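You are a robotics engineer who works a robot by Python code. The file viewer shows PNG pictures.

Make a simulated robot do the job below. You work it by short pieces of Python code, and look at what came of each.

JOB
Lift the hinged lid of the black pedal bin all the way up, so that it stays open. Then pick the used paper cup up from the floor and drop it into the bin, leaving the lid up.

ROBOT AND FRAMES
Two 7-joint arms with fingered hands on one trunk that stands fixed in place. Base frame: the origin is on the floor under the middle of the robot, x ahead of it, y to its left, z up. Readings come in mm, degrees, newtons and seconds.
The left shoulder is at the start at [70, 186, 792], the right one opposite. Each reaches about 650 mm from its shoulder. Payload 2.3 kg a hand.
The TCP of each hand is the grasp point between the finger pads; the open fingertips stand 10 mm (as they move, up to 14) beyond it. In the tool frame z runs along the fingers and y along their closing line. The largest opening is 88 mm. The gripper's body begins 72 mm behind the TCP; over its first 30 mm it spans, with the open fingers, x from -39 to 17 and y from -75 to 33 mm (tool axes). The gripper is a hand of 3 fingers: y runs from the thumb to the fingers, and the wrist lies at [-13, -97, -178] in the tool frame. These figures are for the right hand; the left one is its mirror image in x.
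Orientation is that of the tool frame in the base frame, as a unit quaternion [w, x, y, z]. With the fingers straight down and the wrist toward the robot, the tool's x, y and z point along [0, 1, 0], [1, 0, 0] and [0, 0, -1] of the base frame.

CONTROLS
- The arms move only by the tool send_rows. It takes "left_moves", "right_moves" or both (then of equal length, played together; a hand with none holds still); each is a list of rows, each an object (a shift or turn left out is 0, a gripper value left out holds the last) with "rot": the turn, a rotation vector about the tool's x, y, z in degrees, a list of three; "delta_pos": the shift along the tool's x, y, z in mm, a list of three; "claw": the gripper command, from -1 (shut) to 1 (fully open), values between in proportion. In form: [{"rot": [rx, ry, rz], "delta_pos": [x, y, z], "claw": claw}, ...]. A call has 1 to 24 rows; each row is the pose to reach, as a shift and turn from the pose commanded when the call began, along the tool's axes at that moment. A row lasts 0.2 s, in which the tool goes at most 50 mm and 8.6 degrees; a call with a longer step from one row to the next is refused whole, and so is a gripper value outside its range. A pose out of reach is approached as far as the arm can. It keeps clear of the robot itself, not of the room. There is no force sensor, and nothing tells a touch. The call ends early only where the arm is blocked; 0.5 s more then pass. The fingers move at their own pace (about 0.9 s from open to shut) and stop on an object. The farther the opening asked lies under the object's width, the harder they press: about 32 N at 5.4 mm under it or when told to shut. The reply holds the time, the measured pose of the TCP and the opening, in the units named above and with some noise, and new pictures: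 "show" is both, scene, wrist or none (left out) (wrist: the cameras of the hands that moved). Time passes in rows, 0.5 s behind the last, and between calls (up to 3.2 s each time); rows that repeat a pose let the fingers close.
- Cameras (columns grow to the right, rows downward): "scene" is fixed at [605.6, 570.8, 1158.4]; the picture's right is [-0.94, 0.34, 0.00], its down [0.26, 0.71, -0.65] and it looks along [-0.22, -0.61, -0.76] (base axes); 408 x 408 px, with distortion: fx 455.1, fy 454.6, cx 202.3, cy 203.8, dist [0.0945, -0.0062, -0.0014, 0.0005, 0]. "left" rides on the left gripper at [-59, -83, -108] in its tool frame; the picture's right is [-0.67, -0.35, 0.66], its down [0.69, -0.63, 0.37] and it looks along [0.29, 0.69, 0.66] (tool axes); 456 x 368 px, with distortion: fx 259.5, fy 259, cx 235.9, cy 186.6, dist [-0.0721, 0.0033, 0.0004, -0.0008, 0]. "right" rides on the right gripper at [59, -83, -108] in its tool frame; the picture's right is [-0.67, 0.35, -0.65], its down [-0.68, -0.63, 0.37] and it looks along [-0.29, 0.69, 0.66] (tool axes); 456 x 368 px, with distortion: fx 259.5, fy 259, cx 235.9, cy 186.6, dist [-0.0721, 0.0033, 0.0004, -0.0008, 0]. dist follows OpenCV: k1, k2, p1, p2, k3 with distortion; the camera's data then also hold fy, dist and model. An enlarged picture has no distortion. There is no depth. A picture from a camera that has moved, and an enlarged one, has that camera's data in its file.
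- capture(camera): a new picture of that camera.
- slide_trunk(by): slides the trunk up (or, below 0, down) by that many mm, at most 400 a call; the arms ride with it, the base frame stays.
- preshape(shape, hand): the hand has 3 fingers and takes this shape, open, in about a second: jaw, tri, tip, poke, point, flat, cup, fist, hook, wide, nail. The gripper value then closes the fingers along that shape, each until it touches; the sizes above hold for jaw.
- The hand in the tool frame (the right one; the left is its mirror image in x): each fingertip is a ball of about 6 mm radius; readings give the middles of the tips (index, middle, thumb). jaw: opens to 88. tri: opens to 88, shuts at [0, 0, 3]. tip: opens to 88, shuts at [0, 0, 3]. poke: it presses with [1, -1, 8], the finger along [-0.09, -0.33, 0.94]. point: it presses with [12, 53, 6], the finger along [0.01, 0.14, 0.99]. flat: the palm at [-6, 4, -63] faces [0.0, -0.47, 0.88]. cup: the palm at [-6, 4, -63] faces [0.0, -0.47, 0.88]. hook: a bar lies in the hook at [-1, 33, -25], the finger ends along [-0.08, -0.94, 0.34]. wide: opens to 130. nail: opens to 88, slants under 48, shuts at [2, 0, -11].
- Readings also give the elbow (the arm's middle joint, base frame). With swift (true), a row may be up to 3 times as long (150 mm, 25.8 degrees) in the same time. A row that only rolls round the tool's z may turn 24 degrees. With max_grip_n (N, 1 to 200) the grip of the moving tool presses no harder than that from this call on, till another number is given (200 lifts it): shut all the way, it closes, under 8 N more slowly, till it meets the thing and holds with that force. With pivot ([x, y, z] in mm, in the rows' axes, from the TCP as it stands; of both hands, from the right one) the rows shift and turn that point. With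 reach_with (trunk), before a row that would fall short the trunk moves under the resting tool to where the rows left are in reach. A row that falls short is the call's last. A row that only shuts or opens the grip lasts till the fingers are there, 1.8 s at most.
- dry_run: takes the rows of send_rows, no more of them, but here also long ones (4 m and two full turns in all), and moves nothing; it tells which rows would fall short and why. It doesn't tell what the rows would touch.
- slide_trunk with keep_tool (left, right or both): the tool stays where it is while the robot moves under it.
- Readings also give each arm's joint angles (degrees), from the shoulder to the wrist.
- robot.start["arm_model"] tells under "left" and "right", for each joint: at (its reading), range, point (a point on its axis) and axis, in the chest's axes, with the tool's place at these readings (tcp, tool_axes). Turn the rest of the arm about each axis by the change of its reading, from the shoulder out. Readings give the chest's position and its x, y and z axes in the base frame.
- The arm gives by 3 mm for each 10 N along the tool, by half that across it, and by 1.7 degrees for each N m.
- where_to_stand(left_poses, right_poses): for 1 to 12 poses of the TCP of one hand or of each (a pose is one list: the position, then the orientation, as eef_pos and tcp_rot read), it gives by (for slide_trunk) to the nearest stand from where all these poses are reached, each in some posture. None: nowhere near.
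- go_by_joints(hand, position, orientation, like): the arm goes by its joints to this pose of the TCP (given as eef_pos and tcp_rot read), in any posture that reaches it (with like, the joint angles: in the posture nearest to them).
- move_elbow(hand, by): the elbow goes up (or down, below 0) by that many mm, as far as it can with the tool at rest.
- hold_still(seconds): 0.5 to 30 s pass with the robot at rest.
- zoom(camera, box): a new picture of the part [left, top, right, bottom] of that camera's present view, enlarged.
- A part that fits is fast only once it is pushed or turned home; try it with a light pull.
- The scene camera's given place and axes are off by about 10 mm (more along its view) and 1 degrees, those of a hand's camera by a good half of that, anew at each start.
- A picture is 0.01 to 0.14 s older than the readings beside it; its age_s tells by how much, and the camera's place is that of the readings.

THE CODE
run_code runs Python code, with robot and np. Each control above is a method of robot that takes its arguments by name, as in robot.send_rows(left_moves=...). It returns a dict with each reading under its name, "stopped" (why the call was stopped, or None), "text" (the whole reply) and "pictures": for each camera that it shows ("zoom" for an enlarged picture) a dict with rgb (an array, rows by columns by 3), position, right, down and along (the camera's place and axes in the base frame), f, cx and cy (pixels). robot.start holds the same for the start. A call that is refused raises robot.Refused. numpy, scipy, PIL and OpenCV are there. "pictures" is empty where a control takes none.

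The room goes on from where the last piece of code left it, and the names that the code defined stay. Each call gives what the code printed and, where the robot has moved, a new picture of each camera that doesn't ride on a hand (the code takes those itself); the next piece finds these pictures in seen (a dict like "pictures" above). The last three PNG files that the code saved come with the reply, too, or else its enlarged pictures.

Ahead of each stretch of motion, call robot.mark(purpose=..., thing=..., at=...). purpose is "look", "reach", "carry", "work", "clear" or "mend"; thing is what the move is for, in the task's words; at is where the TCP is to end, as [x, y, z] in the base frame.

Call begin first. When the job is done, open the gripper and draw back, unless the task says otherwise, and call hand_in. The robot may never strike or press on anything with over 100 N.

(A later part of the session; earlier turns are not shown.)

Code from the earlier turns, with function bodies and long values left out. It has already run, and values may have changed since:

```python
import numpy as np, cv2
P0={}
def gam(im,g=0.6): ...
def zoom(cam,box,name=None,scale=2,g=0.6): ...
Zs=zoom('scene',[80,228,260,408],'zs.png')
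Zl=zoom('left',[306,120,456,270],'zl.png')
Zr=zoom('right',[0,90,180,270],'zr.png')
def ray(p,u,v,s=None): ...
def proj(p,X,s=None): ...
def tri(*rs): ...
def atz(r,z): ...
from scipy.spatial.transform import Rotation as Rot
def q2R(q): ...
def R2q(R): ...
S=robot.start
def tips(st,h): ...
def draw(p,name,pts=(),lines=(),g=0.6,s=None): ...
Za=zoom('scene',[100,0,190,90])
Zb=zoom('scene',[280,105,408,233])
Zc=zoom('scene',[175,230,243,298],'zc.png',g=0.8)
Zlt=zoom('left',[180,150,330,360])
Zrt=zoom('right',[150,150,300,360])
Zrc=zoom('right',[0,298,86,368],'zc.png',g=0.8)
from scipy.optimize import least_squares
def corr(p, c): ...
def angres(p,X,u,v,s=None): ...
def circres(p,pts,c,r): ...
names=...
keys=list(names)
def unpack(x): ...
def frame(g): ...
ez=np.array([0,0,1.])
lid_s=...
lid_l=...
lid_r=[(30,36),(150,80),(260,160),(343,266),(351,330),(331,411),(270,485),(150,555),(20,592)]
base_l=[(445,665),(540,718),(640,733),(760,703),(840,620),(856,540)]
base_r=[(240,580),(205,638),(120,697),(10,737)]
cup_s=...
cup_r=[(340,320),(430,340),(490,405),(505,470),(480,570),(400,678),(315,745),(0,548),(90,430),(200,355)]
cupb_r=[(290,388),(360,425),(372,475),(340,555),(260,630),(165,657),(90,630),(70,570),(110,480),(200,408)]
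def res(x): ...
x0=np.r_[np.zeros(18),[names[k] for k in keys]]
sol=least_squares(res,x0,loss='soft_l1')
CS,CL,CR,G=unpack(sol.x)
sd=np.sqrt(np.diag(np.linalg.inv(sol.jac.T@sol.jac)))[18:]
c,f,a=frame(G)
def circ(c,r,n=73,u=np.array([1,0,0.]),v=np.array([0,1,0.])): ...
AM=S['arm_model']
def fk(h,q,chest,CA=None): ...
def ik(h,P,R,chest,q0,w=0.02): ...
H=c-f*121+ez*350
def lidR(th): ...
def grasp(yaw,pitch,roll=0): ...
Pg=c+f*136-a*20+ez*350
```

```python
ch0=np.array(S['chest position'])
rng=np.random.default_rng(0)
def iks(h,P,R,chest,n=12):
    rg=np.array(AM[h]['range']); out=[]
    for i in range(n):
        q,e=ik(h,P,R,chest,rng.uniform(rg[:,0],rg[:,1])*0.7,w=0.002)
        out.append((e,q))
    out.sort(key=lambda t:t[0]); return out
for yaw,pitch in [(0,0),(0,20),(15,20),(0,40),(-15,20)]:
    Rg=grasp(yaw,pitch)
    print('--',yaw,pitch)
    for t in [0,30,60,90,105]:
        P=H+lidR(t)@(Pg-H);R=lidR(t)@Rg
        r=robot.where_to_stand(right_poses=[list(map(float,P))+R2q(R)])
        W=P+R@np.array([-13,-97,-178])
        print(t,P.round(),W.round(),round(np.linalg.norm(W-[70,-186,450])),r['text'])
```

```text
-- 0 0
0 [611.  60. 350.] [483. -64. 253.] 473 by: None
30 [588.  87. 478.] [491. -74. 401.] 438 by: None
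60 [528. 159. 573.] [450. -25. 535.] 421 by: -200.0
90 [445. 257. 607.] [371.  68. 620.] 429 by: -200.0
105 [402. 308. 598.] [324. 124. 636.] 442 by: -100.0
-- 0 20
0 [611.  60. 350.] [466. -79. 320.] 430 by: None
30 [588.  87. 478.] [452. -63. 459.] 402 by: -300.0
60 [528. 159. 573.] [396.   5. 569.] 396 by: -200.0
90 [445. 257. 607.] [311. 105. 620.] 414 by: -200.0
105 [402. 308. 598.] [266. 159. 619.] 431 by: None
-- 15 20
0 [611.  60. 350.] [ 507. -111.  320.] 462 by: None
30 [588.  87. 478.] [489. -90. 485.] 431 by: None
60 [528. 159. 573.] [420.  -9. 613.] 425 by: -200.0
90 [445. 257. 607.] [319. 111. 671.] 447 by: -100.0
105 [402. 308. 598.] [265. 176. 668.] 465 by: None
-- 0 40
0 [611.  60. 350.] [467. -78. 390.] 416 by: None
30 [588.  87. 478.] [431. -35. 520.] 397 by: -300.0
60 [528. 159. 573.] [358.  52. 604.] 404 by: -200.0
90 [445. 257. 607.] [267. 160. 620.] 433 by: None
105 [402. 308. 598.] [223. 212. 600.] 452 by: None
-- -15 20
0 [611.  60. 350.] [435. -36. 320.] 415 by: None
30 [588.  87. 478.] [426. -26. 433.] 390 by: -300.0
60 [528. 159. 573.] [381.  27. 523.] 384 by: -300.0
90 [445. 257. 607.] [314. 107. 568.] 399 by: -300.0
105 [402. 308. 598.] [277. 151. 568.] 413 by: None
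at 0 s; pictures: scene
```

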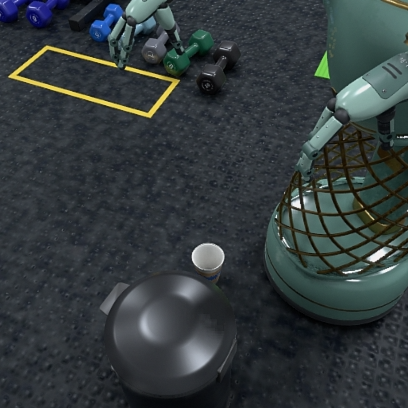

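```python
np.set_printoptions(precision=1,suppress=True,linewidth=160)
def arcpose(t,yaw,pitch,lag,Pg_=None,H_=None):
    Pg_=Pg if Pg_ is None else Pg_; H_=H if H_ is None else H_
    return H_+lidR(t)@(Pg_-H_), lidR(t-lag)@grasp(yaw,pitch)
for dz in [-330]:
  ch=ch0+[0,0,dz]
  for t,yaw,pitch,lag in [(0,-8,25,0),(50,-8,12,10),(90,-8,0,15),(105,-8,0,20),(105,-8,-15,20)]:
    P,R=arcpose(t,yaw,pitch,lag)
    W=P+R@np.array([-13,-97,-178])
    print(dz,t,P,W,np.linalg.norm(W-(ch+[67,-187.5,0])).round(), robot.where_to_stand(right_poses=[list(map(float,P))+R2q(R)])['text'])
    for e,q in iks('right',P,R,ch,8)[:6]:
        print('   ',round(e,1),q,fk('right',q,ch)[2][3])
print('wall',[atz(ray(P0['left'],*p,2),0) for p in [(380,440),(345,600),(318,730),(375,620),(462,662)]])
zs=corr(S['pictures']['scene'],CS)
print('base',[atz(ray(zs,*p,1),20) for p in [(265,255),(272,283),(300,312),(345,324),(390,315)]])
```

```text
-330 0 [610.6  60.5 350. ] [446.2 -58.1 337.3] 416.0 by: None
    0.0 [ 82.9   4.4  64.   51.9 -56.2  39.8 -20.8] [ 297.1 -182.6  423. ]
    0.0 [ 87.1   1.9  53.3  51.9 -49.4  43.9 -16. ] [ 298.7 -174.7  436. ]
    0.0 [ 97.1 -13.2  14.2  51.9 -23.5  55.7   4.5] [ 293.  -128.   466.7]
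    0.0 [ 71.    7.   91.7  51.9 -73.9  27.8 -30.7] [ 288.  -190.6  387.1]
    0.0 [ 65.9   6.3 103.2  51.9 -82.2  22.5 -33.4] [ 282.4 -188.5  372.4]
    0.0 [ 70.3   7.   93.3  51.9 -75.   27.1 -31.2] [ 287.3 -190.5  385. ]
-330 50 [551.5 130.7 546.9] [419.9 -14.6 493.4] 390.0 by: -300.0
    0.0 [107.3   4.4  69.5  68.1 125.1 -34.9 123.4] [ 292.2 -181.6  522.1]
    0.0 [ 75.4   0.4 124.5  68.1 155.5  -5.2  39.3] [ 295.2 -168.   416.2]
    0.0 [  74.    -0.6  127.1   68.1   -6.3    4.7 -161.5] [ 294.  -164.7  411.8]
    0.0 [ 72.2  -2.1 130.7  68.1  19.6   5.  169. ] [ 292.1 -159.8  406.1]
    0.0 [ 93.5   6.5  92.8  68.1 118.5 -22.1 106.8] [ 299.8 -188.8  476.6]
    0.0 [101.3   6.   79.9  68.1 121.6 -29.3 116.4] [ 296.7 -187.1  502.3]
-330 90 [445. 257. 607.] [367.2  73.  570.4] 408.0 by: -200.0
    0.0 [ 100.9  -13.2  105.7   57.1  -25.2   -3.2 -144.5] [ 283.  -111.8  508.6]
    0.0 [122.1 -14.   69.6  57.1 101.6 -22.2 128.4] [ 258.3 -109.2  569.7]
    0.0 [106.  -12.2  97.   57.1  59.8  -5.3 139.9] [ 280.  -115.   524.4]
    0.0 [ 98.9 -13.8 109.2  57.1 126.5   4.7  60. ] [ 283.7 -109.9  502.3]
    0.0 [103.3 -12.6 101.6  57.1  26.5  -3.3 168.3] [ 281.9 -113.6  516.1]
    0.0 [132.7 -20.   49.8  57.1 -63.7  34.3 -43. ] [234.1 -90.8 592.2]
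-330 105 [402.2 307.9 598.2] [327.6 120.  577.9] 416.0 by: -200.0
    6.8 [114.2 -20.   90.   56.1 -61.7   3.9 -95.6] [259.3 -85.7 546.4]
    6.8 [114.2 -20.   90.   56.1 -61.7   3.9 -95.5] [259.3 -85.7 546.4]
    6.8 [114.2 -20.   90.   56.1 -61.8   3.9 -95.5] [259.3 -85.7 546.4]
    6.8 [114.2 -20.   90.   56.1 118.1  -3.9  84.6] [259.3 -85.7 546.4]
    6.8 [114.2 -20.   90.   56.1 118.   -3.9  84.8] [259.3 -85.7 546.4]
    7.4 [110.5 -20.   95.8  56.1  26.8   1.4 169. ] [263.6 -85.8 536.3]
-330 105 [402.2 307.9 598.2] [378.9 107.1 578.5] 441.0 by: None
    14.8 [ 110.9  -20.    89.9   45.4 -157.    23.1   -3.3] [263.9 -85.7 535.3]
    15.1 [113.4 -20.   84.6  45.9  36.1 -24.  169. ] [261.4 -85.8 541.6]
    15.1 [113.4 -20.   84.6  45.9  36.1 -24.  169. ] [261.4 -85.8 541.6]
    15.1 [113.4 -20.   84.6  45.9  36.1 -24.  169. ] [261.4 -85.8 541.6]
    15.1 [113.4 -20.   84.6  45.9  36.1 -24.  169. ] [261.4 -85.8 541.6]
    15.1 [113.4 -20.   84.6  45.9  36.1 -24.  169. ] [261.4 -85.8 541.6]
wall [array([1336. , 1013.7,    0. ]), array([ 974.9, 1305.7,    0. ]), array([ 718.7, 1509.7,    0. ]), array([ 862.4, 1209.9,    0. ]), array([639.1, 985. ,   0. ])]
base [array([169. , -97.9,  20. ]), array([193.3,  -3.6,  20. ]), array([163.6, 104.9,  20. ]), array([ 69.8, 177.4,  20. ]), array([-55.8, 196.5,  20. ])]
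at 0 s; pictures: scene
```

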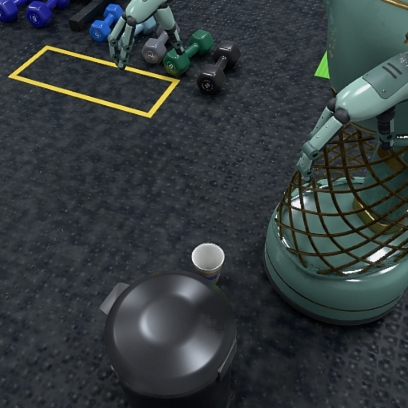

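```python
def rows_from(P0_,R0_,poses,claws=None):
    rows=[]
    for i,(P,R) in enumerate(poses):
        d={'delta_pos':[float(x) for x in R0_.T@(P-P0_)],'rot':[float(x) for x in np.degrees(Rot.from_matrix(R0_.T@R).as_rotvec())]}
        if claws is not None and claws[i] is not None: d['claw']=float(claws[i])
        rows.append(d)
    return rows
def pose(st,h): return np.array(st[h+'_eef_pos']),q2R(st[h+'_tcp_rot'])
for j4 in [2,10,20,30,40,50]:
    q=list(S['right_joint angles']);q[3]=j4
    pts=fk('right',q,ch0)[2]; print(j4,np.linalg.norm(pts[5]-pts[1]).round())
up=np.array([0,0,340.])
plan=[(0,-4,25,0),(15,-4,22,3),(30,-4,20,6),(45,-4,17,9),(60,-4,14,12),(75,-4,12,15),(90,-4,10,18),(95,-4,8,19),(100,-4,6,20),(105,-4,4,21),(110,-4,2,22)]
ps=[arcpose(*p) for p in plan]
r=robot.dry_run(right_moves=rows_from(*pose(S,'right'),[(P+up,R) for P,R in ps]))
print(r['text']); print(r.keys())
```

```text
2 441.0
10 442.0
20 441.0
30 437.0
40 429.0
50 418.0
right hand would fall short: row 7, 10, 11 (row 7: the arm would meet the robot's body; short by 42.0 mm and 9.0 degrees; the last pose is in reach with the trunk moved by 100.0 mm; with reach_with the robot looks for a place from which the rows are in reach)
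right fingertips at the last pose, as now bent (base frame): [[359.0, 362.0, 929.0], [359.0, 363.0, 943.0], [419.0, 284.0, 930.0]]
dict_keys(['stopped', 'text', 'right hand would fall short', 'right fingertips at the last pose, as now bent (base frame)', 'pictures'])
at 0 s; pictures: scene
```

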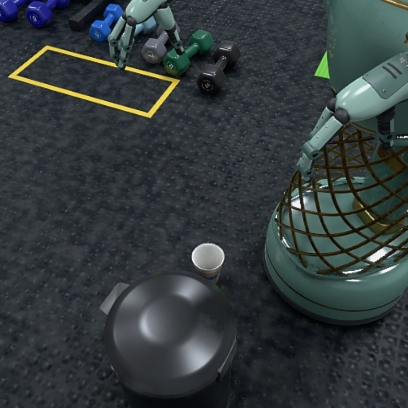

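```python
Zl2=zoom('scene',[280,50,408,178]); 
zz=corr(Zl2,CS); P_,R_=pose(S,'left')
def box(lo,hi):
    import itertools
    L=[]
    for ax in range(3):
        o=[i for i in range(3) if i!=ax]
        for s1,s2 in itertools.product([0,1],[0,1]):
            p=np.array(lo,float);p[o[0]]=[lo,hi][s1][o[0]];p[o[1]]=[lo,hi][s2][o[1]]
            q=p.copy();q[ax]=hi[ax];L.append(np.array([p,q]))
    return L
draw(zz,'za.png',[P_+R_@np.array([13,-97,-178]),P_+R_@np.array([6,4,-63]),P_+R_@np.array([-59,-83,-108])],[P_+l@R_.T for l in box([-17,-75,-102],[39,33,-72])])
def tool_at_x(p,u,v,P_,R_,x):
    o,d=ray(p,u,v); o=R_.T@(o-P_); d=R_.T@d; return o+d*(x-o[0])/d[0]
za=corr(Za,CS); Pr,Rr=pose(S,'right')
for n,uv,x in [('idx dip',(225,545),13),('idx pip',(251,436),17),('idx mcp',(290,200),14),('th ip',(708,397),9),('th mcp',(638,255),3),('th cmc',(565,75),3)]:
    print(n,tool_at_x(za,*uv,Pr,Rr,x))
zrt=corr(Zrt,CR)
print(tri(ray(za,708,397),ray(zrt,392,508)))
for u1,u2 in [((708,397),(392,508)),((638,255),(615,430)),((225,545),(562,63)),((251,436),(622,27))]:
    X,e=tri(ray(za,*u1),ray(zrt,*u2)); print(Rr.T@(X-Pr),e)
```

```text
scene [280, 50, 408, 178] (408, 408, 3) 1467.5 -244.5 489.2
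idx dip [ 13.   44.9 -12.4]
idx pip [ 17.   38.4 -33.6]
idx mcp [ 14.   26.  -70.8]
th ip [  9.  -43.7 -18.2]
th mcp [  3.  -34.5 -43.4]
th cmc [  3.  -24.3 -76.8]
(array([415.1, -67.5, 781.3]), array([0.2, 0.2]))
[  8.  -44.1 -17.4] [0.2 0.2]
[  2.5 -34.7 -43.1] [0. 0.]
[ 10.7  44.4 -10.9] [0.1 0.1]
[ 13.2  37.5 -30.7] [0.6 0.6]
at 0 s; pictures: za.png
```

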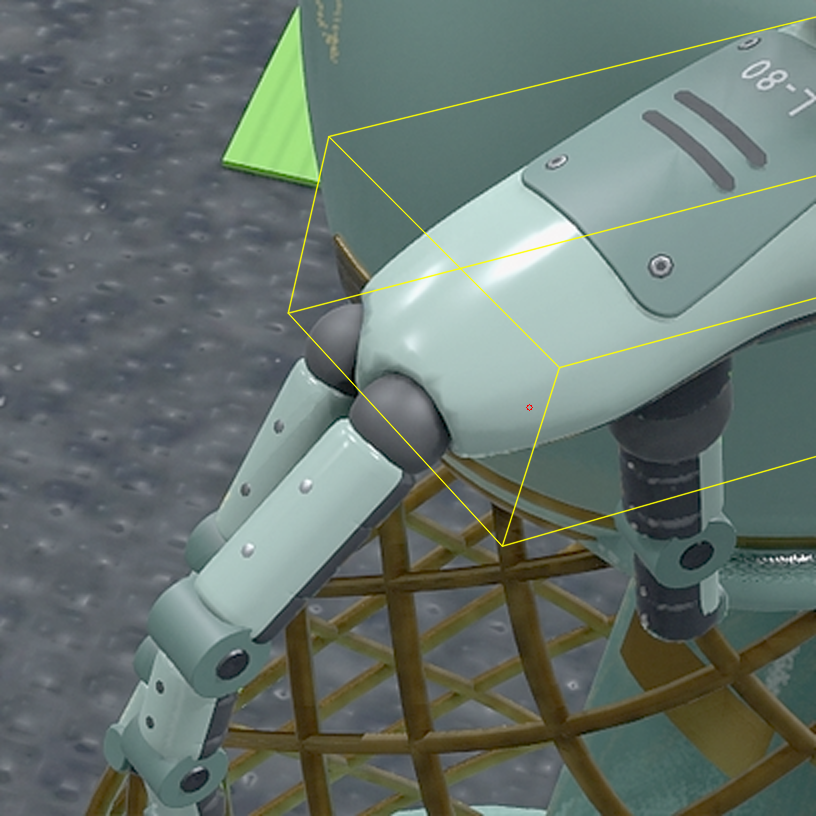

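```python
up=np.array([0,0,350.]); ch=ch0-up
Pg=c+f*136-a*20+ez*350
for name,plan in dict(A=[(t,-12+12*t/110,28-18*t/110,20*t/110) for t in [0,10,20,30,45,60,75,90,100,110,120]],
                      B=[(t,-12,28,25*t/110) for t in [0,10,20,30,45,60,75,90,100,110,120]],
                      C=[(t,-12+25*t/110,28,25*t/110) for t in [0,10,20,30,45,60,75,90,100,110,120]]).items():
    ps=[arcpose(*p) for p in plan]
    r=robot.dry_run(left_moves=rows_from(*pose(S,'left'),[(P+up,R) for P,R in ps]))
    print(name,r['text'])
    q=np.array([80,0,60,40,100,60,-148.])
    for p,(P,R) in zip(plan,ps):
        q,e=ik('left',P,R,ch,q,w=0.05)
        W=P+R@np.array([13,-97,-178])
        print('  ',p[0],W,np.linalg.norm(W-(ch+[67,184.4,0])).round(),round(e,1),q,fk('left',q,ch)[2][3])
```

```text
A left hand would fall short: row 11 (row 11: joint 1, 6 at its end (1 is at the shoulder); short by 10.0 mm and 2.0 degrees; another posture of the arm reaches the last pose; with reach_with the robot looks for a place from which the rows are in reach)
left fingertips at the last pose, as now bent (base frame): [[337.0, 397.0, 920.0], [339.0, 397.0, 906.0], [388.0, 313.0, 929.0]]
   0 [425.7 -23.6 347.9] 423.0 0.2 [ 95.9 -18.5  34.8  45.5  34.2  81.4 -55.7] [284.  101.1 444.4]
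   10 [426.  -25.3 379.6] 418.0 0.0 [101.9 -17.2  37.5  49.6  34.4  85.5 -50.4] [283.9 105.2 467.9]
   20 [423.1 -22.9 411.5] 411.0 0.0 [108.3 -14.9  40.5  55.   34.9  90.1 -44.9] [282.2 113.2 493. ]
   30 [417.1 -16.4 442.8] 402.0 0.0 [114.6 -11.5  43.5  61.4  35.5  95.  -39.4] [278.3 125.2 518.4]
   45 [402.4   0.9 486.7] 383.0 0.0 [123.5  -4.6  47.9  72.   36.6 102.8 -30.9] [268.  151.  553.6]
   60 [381.3  26.5 524.5] 359.0 0.0 [131.1   4.3  51.9  83.3  38.  110.6 -22.4] [252.6 185.4 581.6]
   75 [355.2  58.9 553.7] 331.0 0.0 [143.7   9.9  46.2  94.9  49.8 112.   -7.1] [218.4 209.2 615.9]
   90 [325.4  96.6 572.3] 300.0 0.0 [154.8  17.   41.  106.5  58.6 112.    6.9] [181.  238.9 636. ]
   100 [304.4 123.5 578.2] 278.0 0.0 [161.3  23.1  37.8 114.1  62.3 112.   15.2] [156.7 263.3 640.1]
   110 [283.1 151.  578.5] 255.0 1.5 [167.   30.   34.3 121.   64.4 112.   22.8] [134.9 289.5 636.5]
   120 [262.2 178.5 573.3] 233.0 20.1 [167.   33.9  30.2 123.2  65.6 112.   33.3] [133.9 304.4 628.2]
B left hand would fall short: row 11 (row 11: joint 4, 6 at its end (1 is at the shoulder); short by 23.0 mm and 4.0 degrees; the last pose is in reach with the trunk moved by -50.0 mm; with reach_with the robot looks for a place from which the rows are in reach)
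left fingertips at the last pose, as now bent (base frame): [[352.0, 402.0, 930.0], [355.0, 405.0, 917.0], [373.0, 306.0, 920.0]]
   0 [425.7 -23.6 347.9] 423.0 0.2 [ 95.9 -18.5  34.8  45.5  34.2  81.4 -55.7] [284.  101.1 444.4]
   10 [423.7 -21.2 385.2] 414.0 0.0 [104.  -15.6  38.5  53.3  34.7  84.6 -50.2] [284.8 110.8 476.2]
   20 [417.3 -13.7 421.3] 401.0 0.0 [111.7 -11.6  42.   61.8  35.1  88.  -44.6] [282.  125.2 507.4]
   30 [406.9  -1.3 455. ] 385.0 0.0 [119.   -6.5  45.2  70.6  35.2  91.5 -39. ] [275.5 144.1 536.5]
   45 [384.3  25.6 498.7] 357.0 0.0 [128.5   2.9  49.2  84.2  34.9  96.7 -30.8] [259.2 180.3 572.6]
   60 [354.8  60.5 531.4] 324.0 0.0 [136.7  14.   51.9  97.8  34.1 101.9 -22.8] [236.  224.1 596.4]
   75 [320.7 101.1 550.6] 286.0 0.0 [143.6  26.7  53.2 111.4  32.6 106.6 -15.2] [207.7 272.6 604.4]
   90 [284.4 144.2 554.9] 246.0 0.0 [149.6  41.   52.8 124.5  29.5 110.7  -8.7] [175.9 322.7 593.6]
   100 [260.2 172.8 549.1] 219.0 0.0 [154.9  50.8  49.3 132.8  27.2 112.   -3.8] [150.9 352.7 578.2]
   110 [237.1 200.3 536.7] 192.0 0.1 [163.3  60.8  41.  140.5  23.8 112.    1.2] [123.  378.6 556. ]
   120 [215.7 225.7 517.9] 169.0 18.9 [167.   68.4  36.4 141.   21.1 112.    4.5] [110.2 394.  531.7]
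C left hand would fall short: row 5, 6, 7, 8, 9, 10, 11 (row 5: the arm would meet the other arm; short by 8.0 mm and 2.0 degrees; another posture of the arm reaches the last pose; with reach_with the robot looks for a place from which the rows are in reach)
left fingertips at the last pose, as now bent (base frame): [[354.0, 403.0, 918.0], [352.0, 401.0, 904.0], [373.0, 307.0, 930.0]]
   0 [425.7 -23.6 347.9] 423.0 0.2 [ 95.9 -18.5  34.8  45.5  34.2  81.4 -55.7] [284.  101.1 444.4]
   10 [427.1 -28.4 386.2] 420.0 0.0 [102.2 -17.5  38.7  48.3  36.2  84.8 -52.8] [283.2 103.7 469. ]
   20 [424.2 -27.6 425.5] 414.0 0.0 [109.1 -15.1  42.7  53.2  38.3  88.7 -49.3] [280.8 111.7 496.5]
   30 [417.  -21.2 464.3] 405.0 0.0 [116.2 -11.3  46.7  59.5  40.4  92.9 -45.3] [275.8 125.2 524.9]
   45 [398.   -1.1 519. ] 385.0 0.0 [126.2  -3.1  52.5  70.7  43.5  99.1 -38.8] [262.3 155.6 564.3]
   60 [370.3  30.6 565.9] 360.0 0.0 [134.9   7.5  57.5  82.9  46.6 104.9 -31.9] [241.6 196.9 594.5]
   75 [335.4  72.  601.3] 330.0 0.0 [142.3  20.2  61.6  95.5  49.6 109.7 -25.2] [214.6 246.4 610.1]
   90 [295.3 120.6 622.1] 296.0 0.0 [150.5  34.1  62.5 108.   54.2 112.  -18. ] [178.7 297.7 611. ]
   100 [267.  155.5 627. ] 272.0 0.0 [156.9  44.2  61.  116.1  57.1 112.  -13.6] [150.6 331.3 600.9]
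   110 [238.3 191.3 624.1] 248.0 0.0 [163.4  55.6  59.1 123.7  58.6 112.  -11.1] [123.4 363.8 577.6]
   120 [210.2 227.  613.5] 225.0 5.3 [167.   70.4  60.2 130.5  56.5 112.  -12.9] [103.1 395.1 532. ]
at 0 s; pictures: scene
```

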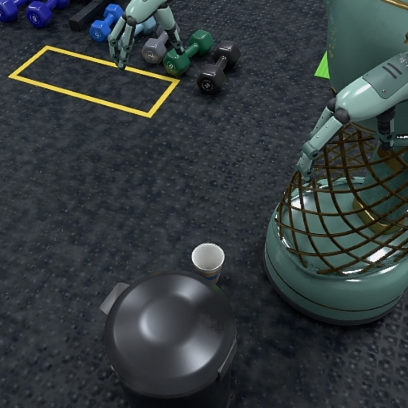

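```python
from scipy.interpolate import CubicSpline
from scipy.spatial.transform import Slerp
def path(points,R0,R1,n,ease=True,rspan=(0,1)):
    pts=np.array(points,float); d=np.r_[0,np.cumsum(np.linalg.norm(np.diff(pts,axis=0),axis=1))]; d/=d[-1]
    cs=CubicSpline(d,pts,bc_type='natural') 
    sl=Slerp([0,1],Rot.from_matrix([R0,R1]))
    t=np.arange(1,n+1)/n
    if ease:
        w=np.minimum(1,np.minimum(np.arange(1,n+1)/2.5,np.arange(n,0,-1)/3.)); t=np.cumsum(w)/w.sum()
    return [(cs(s),sl(np.clip((s-rspan[0])/(rspan[1]-rspan[0]),0,1)).as_matrix()) for s in t]
def steps(P0_,R0_,ps):
    Ps=[P0_]+[p for p,_ in ps];Rs=[R0_]+[r for _,r in ps]
    return max(np.linalg.norm(Ps[i+1]-Ps[i]) for i in range(len(ps))),max(np.degrees(Rot.from_matrix(Rs[i].T@Rs[i+1]).magnitude()) for i in range(len(ps)))
Pg=c+f*136-a*17+ez*352; Rg=grasp(-12,28)
robot.mark(purpose='reach',thing='lid of the black pedal bin',at=[float(x) for x in Pg.round()])
st=robot.slide_trunk(by=-350)
print(st['text'])
hd=Rg[:,2].copy();hd[2]=0;hd/=np.linalg.norm(hd)
Ppre=Pg-hd*48+f*10+ez*2
cup=np.array([G['ux'],G['uy'],0])
def cupR(az,pitch):
    z=np.array([np.cos(np.radians(az))*np.cos(np.radians(pitch)),np.sin(np.radians(az))*np.cos(np.radians(pitch)),-np.sin(np.radians(pitch))])
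    y=np.array([np.sin(np.radians(az)),-np.cos(np.radians(az)),0]); return np.stack([np.cross(y,z),y,z],1)
Rc=cupR(85,28); Pc=cup+ez*48; Pcpre=Pc-Rc[:,2]*105
PL,RL=pose(st,'left');PR,RR=pose(st,'right')
n=16
lp=path([PL,[430,130,465],[505,30,400],Ppre],RL,Rg,n,rspan=(0,0.9))
rp=path([PR,[410,-185,290],Pcpre],RR,Rc,n)
print(steps(PL,RL,lp),steps(PR,RR,rp))
for (P,R),(P2,R2) in zip(lp,rp):
    th=P+R@[0,-35,0]; W=P+R@[13,-97,-178]
    print(P,'r',np.linalg.norm((P-c)[:2]).round(),'thumb',np.linalg.norm((th-c)[:2]).round(),th[2].round(),'W',W,np.linalg.norm(W-[70,186,442]).round(),'|',P2,P2+R2@[-13,-97,-178])
lrows=rows_from(PL,RL,lp,list(np.interp(range(n),[0,n-4],[0.9,-0.05]))); rrows=rows_from(PR,RR,rp)
print(robot.dry_run(left_moves=lrows,right_moves=rrows)['text'])
```

```text
time: 4.8
left_eef_pos: [347.3, 292.3, 479.0]
left_tcp_rot: [0.0, 0.707, 0.707, 0.0]
left_gripper_width: 87.5
left_shape: jaw
left_fingertips: [[-5.4, 48.5, 1.6], [8.6, 50.1, 3.1], [-0.3, -49.7, 0.8]]
left_joint angles: [162.1, 71.4, 63.2, 105.7, 102.0, 93.5, -147.9]
left_elbow: [106.7, 396.6, 528.5]
right_eef_pos: [459.9, -75.8, 413.5]
right_tcp_rot: [0.0, 0.707, 0.707, -0.002]
right_gripper_width: 87.6
right_shape: jaw
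right_fingertips: [[4.8, 48.9, 1.7], [-8.4, 49.4, 2.8], [0.4, -49.9, 1.5]]
right_joint angles: [151.2, 11.3, 38.7, 91.7, -59.1, -47.7, 57.0]
right_elbow: [194.3, -215.8, 633.7]
trunk travel left (down, up): [0.0, 840.0]
chest position: [1.3, 0.4, 445.6]
chest axes: [[1.0, 0.0, -0.0037], [0.0, 1.0, -0.002], [0.0037, 0.002, 1.0]]
(np.float64(30.984097545999152), np.float64(5.281160094897482)) (np.float64(28.003263330692654), np.float64(4.390845405381897))
[352.6 282.2 479.4] r 213.0 thumb 244.0 478.0 W [249.6 292.4 654.2] 298.0 | [456.9 -83.9 406.5] [ 360.1 -101.7  584.2]
[363.1 262.1 480. ] r 195.0 thumb 226.0 477.0 W [248.5 266.4 647.7] 284.0 | [ 450.9 -100.1  392.3] [ 353.5 -128.2  568.4]
[376.3 236.8 480.2] r 173.0 thumb 204.0 474.0 W [248.2 233.6 637.9] 269.0 | [ 443.4 -119.7  374.4] [ 345.2 -160.6  547.5]
[389.4 211.4 479.4] r 153.0 thumb 185.0 470.0 W [248.9 200.4 625.8] 257.0 | [ 435.8 -138.2  356.1] [ 336.8 -191.6  525.2]
[402.4 185.8 477.1] r 136.0 thumb 168.0 465.0 W [250.9 166.8 611.1] 248.0 | [ 428.2 -155.1  337.2] [ 328.2 -220.6  501.4]
[415.4 160.  472.9] r 124.0 thumb 156.0 458.0 W [254.1 132.9 593.3] 244.0 | [ 420.4 -169.8  317.4] [ 319.4 -247.1  475.8]
[428.2 133.8 466.2] r 118.0 thumb 148.0 449.0 W [258.6  98.6 572.3] 245.0 | [ 412.5 -181.9  296.6] [ 310.5 -270.5  448.3]
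[441.  107.3 456.7] r 120.0 thumb 147.0 437.0 W [264.5  64.2 547.6] 253.0 | [ 404.4 -190.9  274.6] [ 301.4 -290.2  418.8]
[454.2  82.  444.7] r 127.0 thumb 150.0 422.0 W [272.5  30.9 519.8] 267.0 | [ 396.1 -196.9  251.4] [ 292.  -306.4  387.3]
[468.7  59.5 431. ] r 137.0 thumb 156.0 406.0 W [283.4   0.7 489.7] 287.0 | [ 387.7 -200.4  227.3] [ 282.5 -319.2  354. ]
[485.2  41.7 416. ] r 146.0 thumb 162.0 389.0 W [297.8 -24.6 458. ] 311.0 | [ 379.2 -201.7  202.3] [ 272.9 -329.3  319.3]
[504.3  30.2 400.5] r 151.0 thumb 164.0 372.0 W [316.6 -43.2 425.5] 337.0 | [ 370.6 -201.3  176.6] [ 263.2 -336.8  283.2]
[526.6  26.3 385. ] r 152.0 thumb 161.0 355.0 W [340.2 -54.  392.8] 365.0 | [ 362.  -199.6  150.4] [ 253.4 -342.2  246. ]
[551.2  27.8 369.5] r 150.0 thumb 157.0 339.0 W [366.3 -56.2 367.4] 390.0 | [ 353.3 -197.   124. ] [ 243.5 -345.9  208. ]
[568.4  30.6 359.2] r 150.0 thumb 155.0 328.0 W [383.4 -53.5 357.1] 404.0 | [ 347.4 -195.1  106.2] [ 237.  -347.6  182.3]
[577.   32.1 354. ] r 150.0 thumb 155.0 323.0 W [392.1 -51.9 351.9] 410.0 | [ 344.5 -194.1   97.3] [ 233.7 -348.3  169.4]
every row is in reach
left fingertips at the last pose, as now bent (base frame): [[602.0, 38.0, 397.0], [596.0, 51.0, 398.0], [558.0, 20.0, 310.0]]
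right fingertips at the last pose, as now bent (base frame): [[393.0, -195.0, 100.0], [394.0, -201.0, 88.0], [294.0, -189.0, 96.0]]
at 5 s; pictures: scene
```

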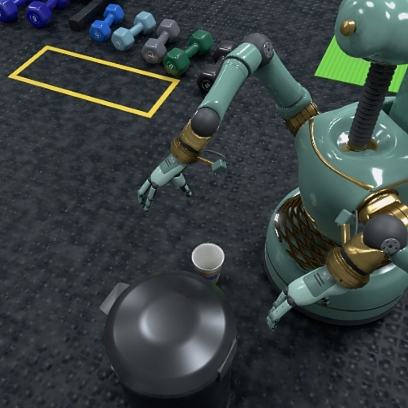

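```python
S1=st
def cap(cam,name=None,s=2,pts=(),lines=(),g=0.6):
    p=robot.capture(camera=cam)['pictures'][cam]; p['scale']=s
    if name: draw(corr(p,CC[cam]),name,pts,lines,g)
    return p
CC=dict(scene=CS,left=CL,right=CR)
def binlines(t=0):
    c,f,a=frame(G)
    T=lambda X:H+(np.array(X)-H)@lidR(t).T
    tab=[c+f*120-a*G['tw']+ez*G['tz'],c+f*G['tf']-a*G['tw']+ez*G['tz'],c+f*G['tf']+a*G['tw']+ez*G['tz'],c+f*120+a*G['tw']+ez*G['tz']]
    return [T(circ(c+ez*G['zl'],G['rl'])),T(tab),circ(np.array([G['ux'],G['uy'],G['uz']]),G['ur'])]
L1=cap('left','za.png',lines=binlines()[:2]); R1=cap('right','zb.png',lines=binlines()[:2])
```

```text
at 5 s; pictures: za.png, zb.png
```

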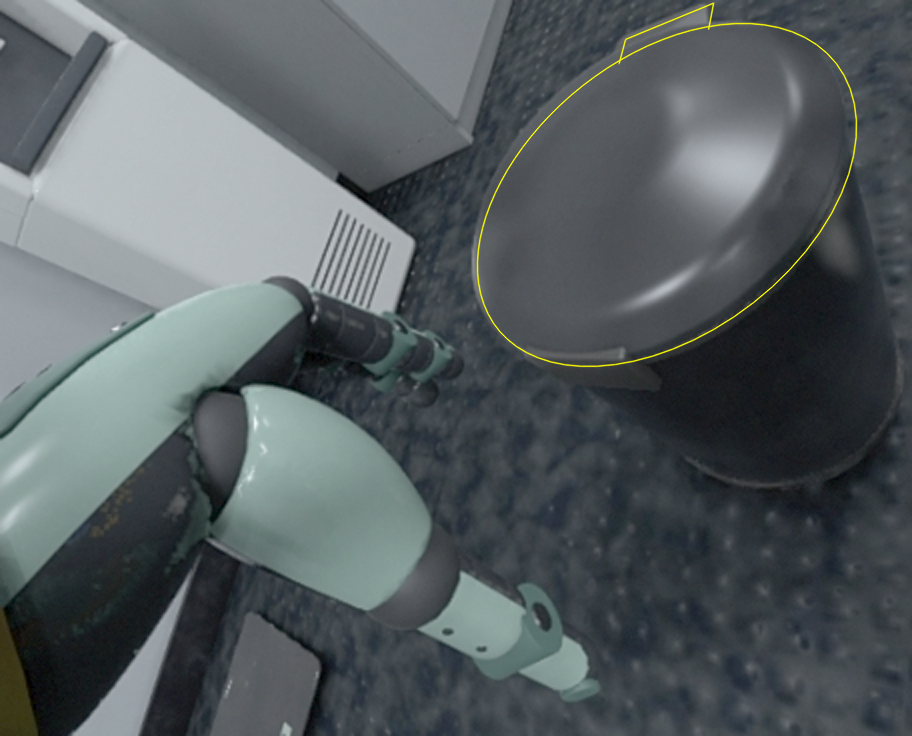

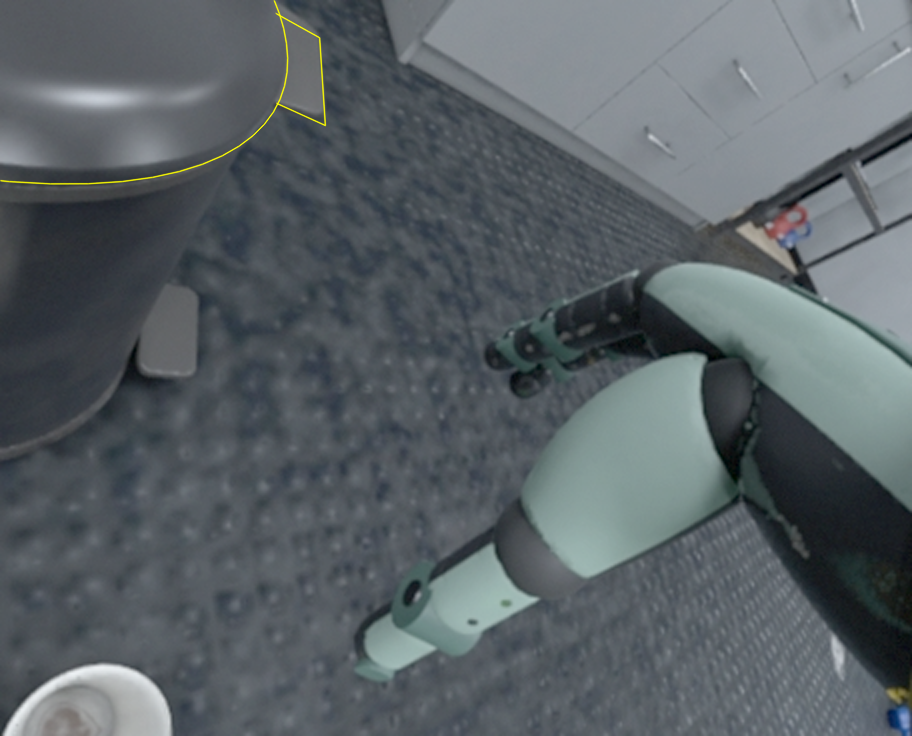

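```python
Zr1=zoom('right',[100,0,190,100],'za.png'); Zl1=zoom('left',[230,0,440,200],'zb.png'); Zrc1=zoom('right',[0,298,100,368],'zc.png',g=0.8)
```

```text
right [100, 0, 190, 100] (373, 456, 3) 865.1 546.4 664.8
left [230, 0, 440, 200] (373, 456, 3) 437.1 42.5 348.7
right [0, 298, 100, 368] (373, 456, 3) 957.9 974.5 -402.5
at 5 s; pictures: za.png, zb.png, zc.png
```

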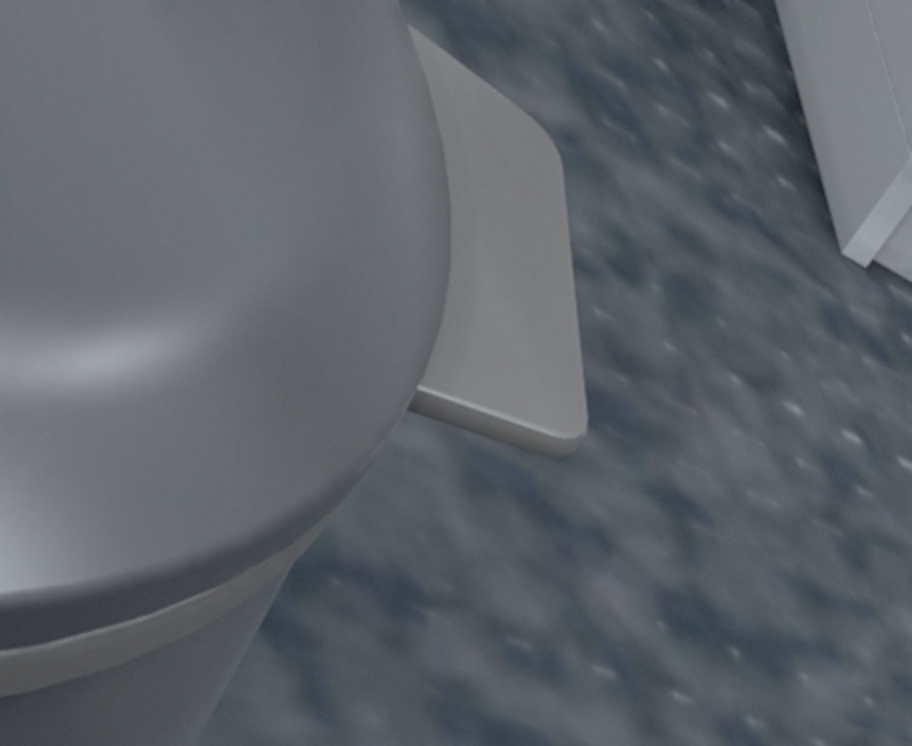

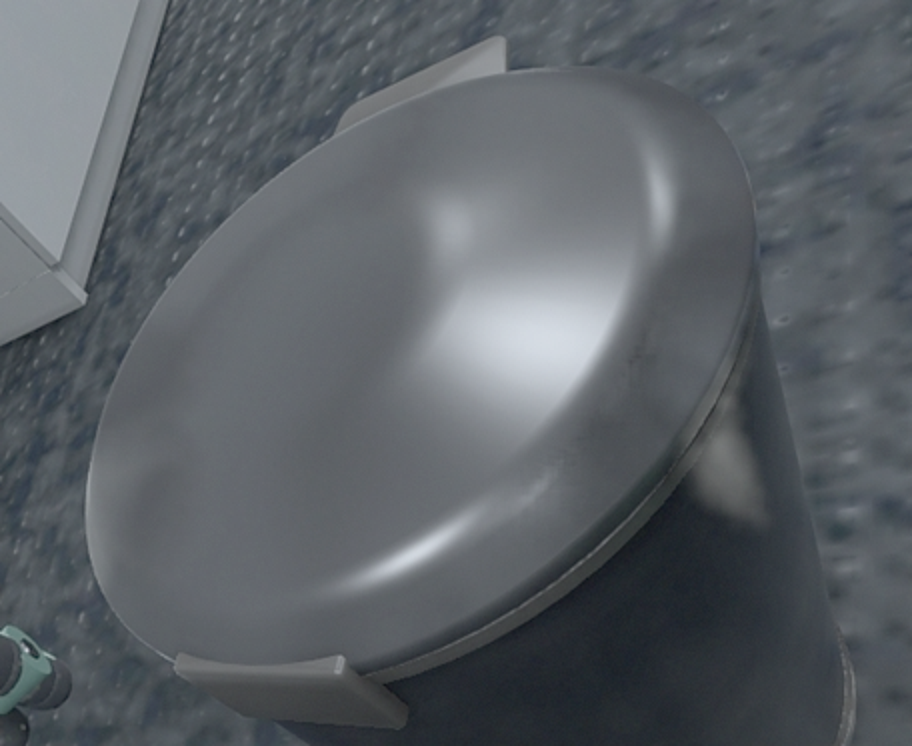

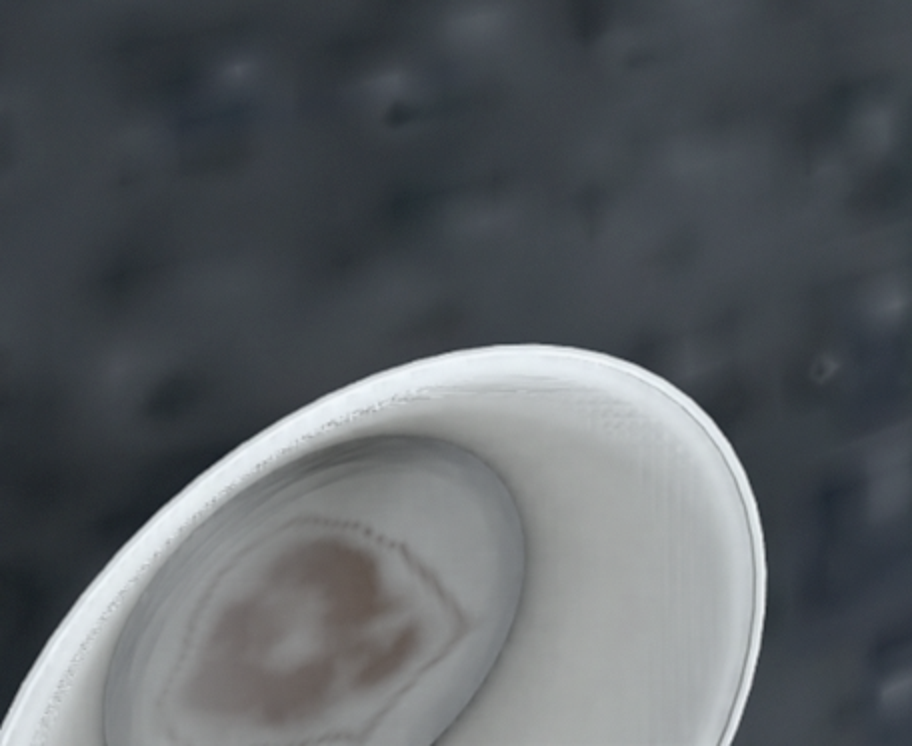

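```python
cup_r1=[(0,727),(110,562),(260,432),(400,365),(530,344),(650,372),(735,455),(767,575),(735,740)]
cupb_r1=[(105,700),(160,570),(260,480),(390,435),(490,465),(525,555),(495,660),(440,738)]
def res2(x):
    cs,cl,cr,g=unpack(x); c,f,a=frame(g)
    r=[res(x)]
    zr,zl,zc=corr(Zr1,cr),corr(Zl1,cl),corr(Zrc1,cr)
    A=c+f*g['tf']-a*g['tw']+ez*g['tz'];B=c+f*g['tf']+a*g['tw']+ez*g['tz']
    r+=[angres(zr,A,589,447)/2,angres(zr,B,559,138)/2,angres(zl,A,505,33)/2,angres(zl,B,352,103)/3]
    A=c-f*g['hf']-a*g['hw']+ez*g['hz'];B=c-f*g['hf']+a*g['hw']+ez*g['hz']
    r+=[angres(zl,A,343,670)/4,angres(zl,B,175,668)/4]
    cc=c+ez*g['zl']
    r+=[circres(zr,[(0,600),(150,575),(280,520),(370,450)],cc,g['rl'])/3,circres(zl,[(400,660),(500,607),(600,520),(690,425),(745,300)],cc,g['rl'])/3]
    u=np.array([g['ux'],g['uy'],g['uz']])
    r+=[circres(zc,cup_r1,u,g['ur'])/1,circres(zc,cupb_r1,np.array([u[0],u[1],6]),g['br'])/1.5]
    return np.concatenate(r)
sol=least_squares(res2,sol.x,loss='soft_l1')
CS,CL,CR,G=unpack(sol.x); CC=dict(scene=CS,left=CL,right=CR); c,f,a=frame(G)
print(CS,CL,CR); sd=np.sqrt(np.diag(np.linalg.inv(sol.jac.T@sol.jac)))[18:]
print({k:(float(round(G[k],1)),float(round(s,1))) for k,s in zip(keys,sd)}); print(sol.fun[-46:])
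def binc(X): X=np.array(X)-c; return np.array([X@f,X@a,X[2]])
def onplane(r,p0,n):
    o,d=r; return o+d*((p0-o)@n)/(d@n)
def oncyl(r,rad):
    o,d=r; oo=(o-c)[:2]; dd=d[:2]; A=dd@dd;B=2*oo@dd;C=oo@oo-rad**2; return o+d*(-B-np.sqrt(B*B-4*A*C))/(2*A)
zr,zl=corr(Zr1,CR),corr(Zl1,CL)
print('tab side',[binc(onplane(ray(zr,*p),c-a*G['tw'],a)) for p in [(420,387),(408,408),(550,435),(548,453)]])
print('rim',[binc(oncyl(ray(zr,*p),125.5)) for p in [(50,592),(50,643),(50,685)]],[binc(oncyl(ray(zl,*p),125.5)) for p in [(430,643),(433,656),(438,668)]])
print('hinge',[binc(onplane(ray(zl,*p),c-a*G['hw'],a)) for p in [(343,657),(343,674),(405,728),(408,708)]])
```

```text
[-7.1 -6.8 -7.9 -0.2 -0.1  1.2] [-2.  -6.5  3.  -0.5 -0.3  0. ] [-1.1 -0.   0.8  0.5  0.5  0.3]
{'cx': (540.3, 1.6), 'cy': (178.9, 1.1), 'rl': (124.7, 0.5), 'zl': (356.9, 1.9), 'rb': (126.2, 1.1), 'zb': (8.0, 1.0), 'yaw': (-49.9, 0.3), 'tf': (144.3, 0.9), 'tw': (33.2, 0.5), 'tz': (355.2, 1.5), 'hf': (122.8, 1.3), 'hw': (33.6, 0.8), 'hz': (362.6, 2.2), 'ux': (356.8, 1.6), 'uy': (-97.3, 1.4), 'uz': (112.5, 3.3), 'ur': (45.2, 0.3), 'br': (29.0, 0.4)}
[-0.4  0.4  0.4  0.4  0.4  0.1  0.1  0.  -0.2  0.2 -0.1  0.4  0.6  0.6 -1.1 -0.9 -0.2 -0.   0.4 -0.  -0.2  0.  -0.  -0.   0.5 -0.  -1.  -0.4 -0.7 -0.2 -0.2
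  0.2  0.3  0.3  0.2  0.   0.2  0.3 -0.2 -0.2 -0.2  0.   0.2  0.  -0.1  0.2]
tab side [array([120.8, -33.2, 351.7]), array([120.8, -33.2, 347.7]), array([138.6, -33.2, 354.1]), array([139.8, -33.2, 351.2])]
rim [array([ 76.6, -99.4, 359.1]), array([ 78.7, -97.8, 349.9]), array([ 80.6, -96.2, 341.6])] [array([-111.7,  -57.1,  358.5]), array([-112.7,  -55.2,  351. ]), array([-113.4,  -53.8,  343.2])]
hinge [array([-119. ,  -33.6,  364.3]), array([-123.7,  -33.6,  362. ]), array([-124.7,  -33.6,  315.6]), array([-117.7,  -33.6,  316.6])]
at 5 s; pictures: none, as the robot has not moved
```

```python
H=c-f*122+ez*351
Pg=c+f*135.5-a*16+ez*355; Rg=grasp(-12,28)
hd=Rg[:,2].copy();hd[2]=0;hd/=np.linalg.norm(hd)
Ppre=Pg-hd*48+f*8+ez*1
cup=np.array([G['ux'],G['uy'],0])
Rc=cupR(85,28); Pc=cup+ez*48; Pcpre=Pc-Rc[:,2]*105
PL,RL=pose(st,'left');PR,RR=pose(st,'right')
n=14
lp=path([PL,[428,128,465],[505,28,402],Ppre],RL,Rg,n,rspan=(0,0.9))
rp=path([PR,[410,-185,290],Pcpre],RR,Rc,n)
print(steps(PL,RL,lp),steps(PR,RR,rp))
lrows=rows_from(PL,RL,lp,list(np.interp(range(n),[0,n-4],[0.9,-0.05]))); rrows=rows_from(PR,RR,rp)
d=robot.dry_run(left_moves=lrows,right_moves=rrows); print(d['text'])
if d['text'].startswith('every'):
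    robot.mark(purpose='reach',thing='lid of the black pedal bin',at=[float(x) for x in Pg.round()])
    st=robot.send_rows(left_moves=lrows,right_moves=rrows); print(st['text']); print(Ppre,Pcpre)
    L2=cap('left','za.png',lines=binlines()[1:2]); R2=cap('right','zb.png',lines=binlines()[2:])
    Z2=zoom('scene',[80,240,180,340]); draw(corr(Z2,CS),'zc.png',tips(st,'left'),binlines()[1:2])
```

```text
(np.float64(36.56077908535264), np.float64(6.146307781429233)) (np.float64(32.4767030479228), np.float64(5.110656127575654))
every row is in reach
left fingertips at the last pose, as now bent (base frame): [[603.0, 42.0, 399.0], [598.0, 55.0, 400.0], [559.0, 24.0, 312.0]]
right fingertips at the last pose, as now bent (base frame): [[397.0, -190.0, 101.0], [398.0, -196.0, 88.0], [298.0, -185.0, 96.0]]
time: 8.6
left_eef_pos: [578.5, 34.8, 357.0]
left_tcp_rot: [0.266, 0.44, 0.736, 0.441]
left_gripper_width: 40.6
left_shape: jaw
left_fingertips: [[-5.1, 26.4, 3.4], [9.4, 26.2, 2.9], [-0.5, -26.8, 3.5]]
left_joint angles: [100.6, -18.1, 42.3, 58.2, 32.2, 92.3, -55.5]
left_elbow: [280.5, 98.3, 463.2]
right_eef_pos: [348.6, -190.4, 96.7]
right_tcp_rot: [-0.347, 0.632, 0.578, 0.381]
right_gripper_width: 87.6
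right_shape: jaw
right_fingertips: [[4.8, 48.9, 1.7], [-8.4, 49.4, 2.8], [0.4, -49.9, 1.5]]
right_joint angles: [69.5, 57.5, 32.9, 85.8, -103.6, 51.9, 68.5]
right_elbow: [188.3, -372.9, 375.7]
left joints allow a turn about the tool's z of: [100.0, -10.0]
right joints allow a turn about the tool's z of: [150.0, -50.0]
trunk travel left (down, up): [0.0, 840.0]
chest position: [3.0, -0.5, 439.7]
chest axes: [[1.0, 0.0, -0.0047], [0.0, 1.0, 0.0028], [0.0047, -0.0028, 1.0]]
[578.1  36.3 356. ] [ 348.7 -189.6   97.3]
scene [80, 240, 180, 340] (408, 408, 3) 1869.1 498.7 -148.1
at 9 s; pictures: scene, za.png, zb.png, zc.png
```

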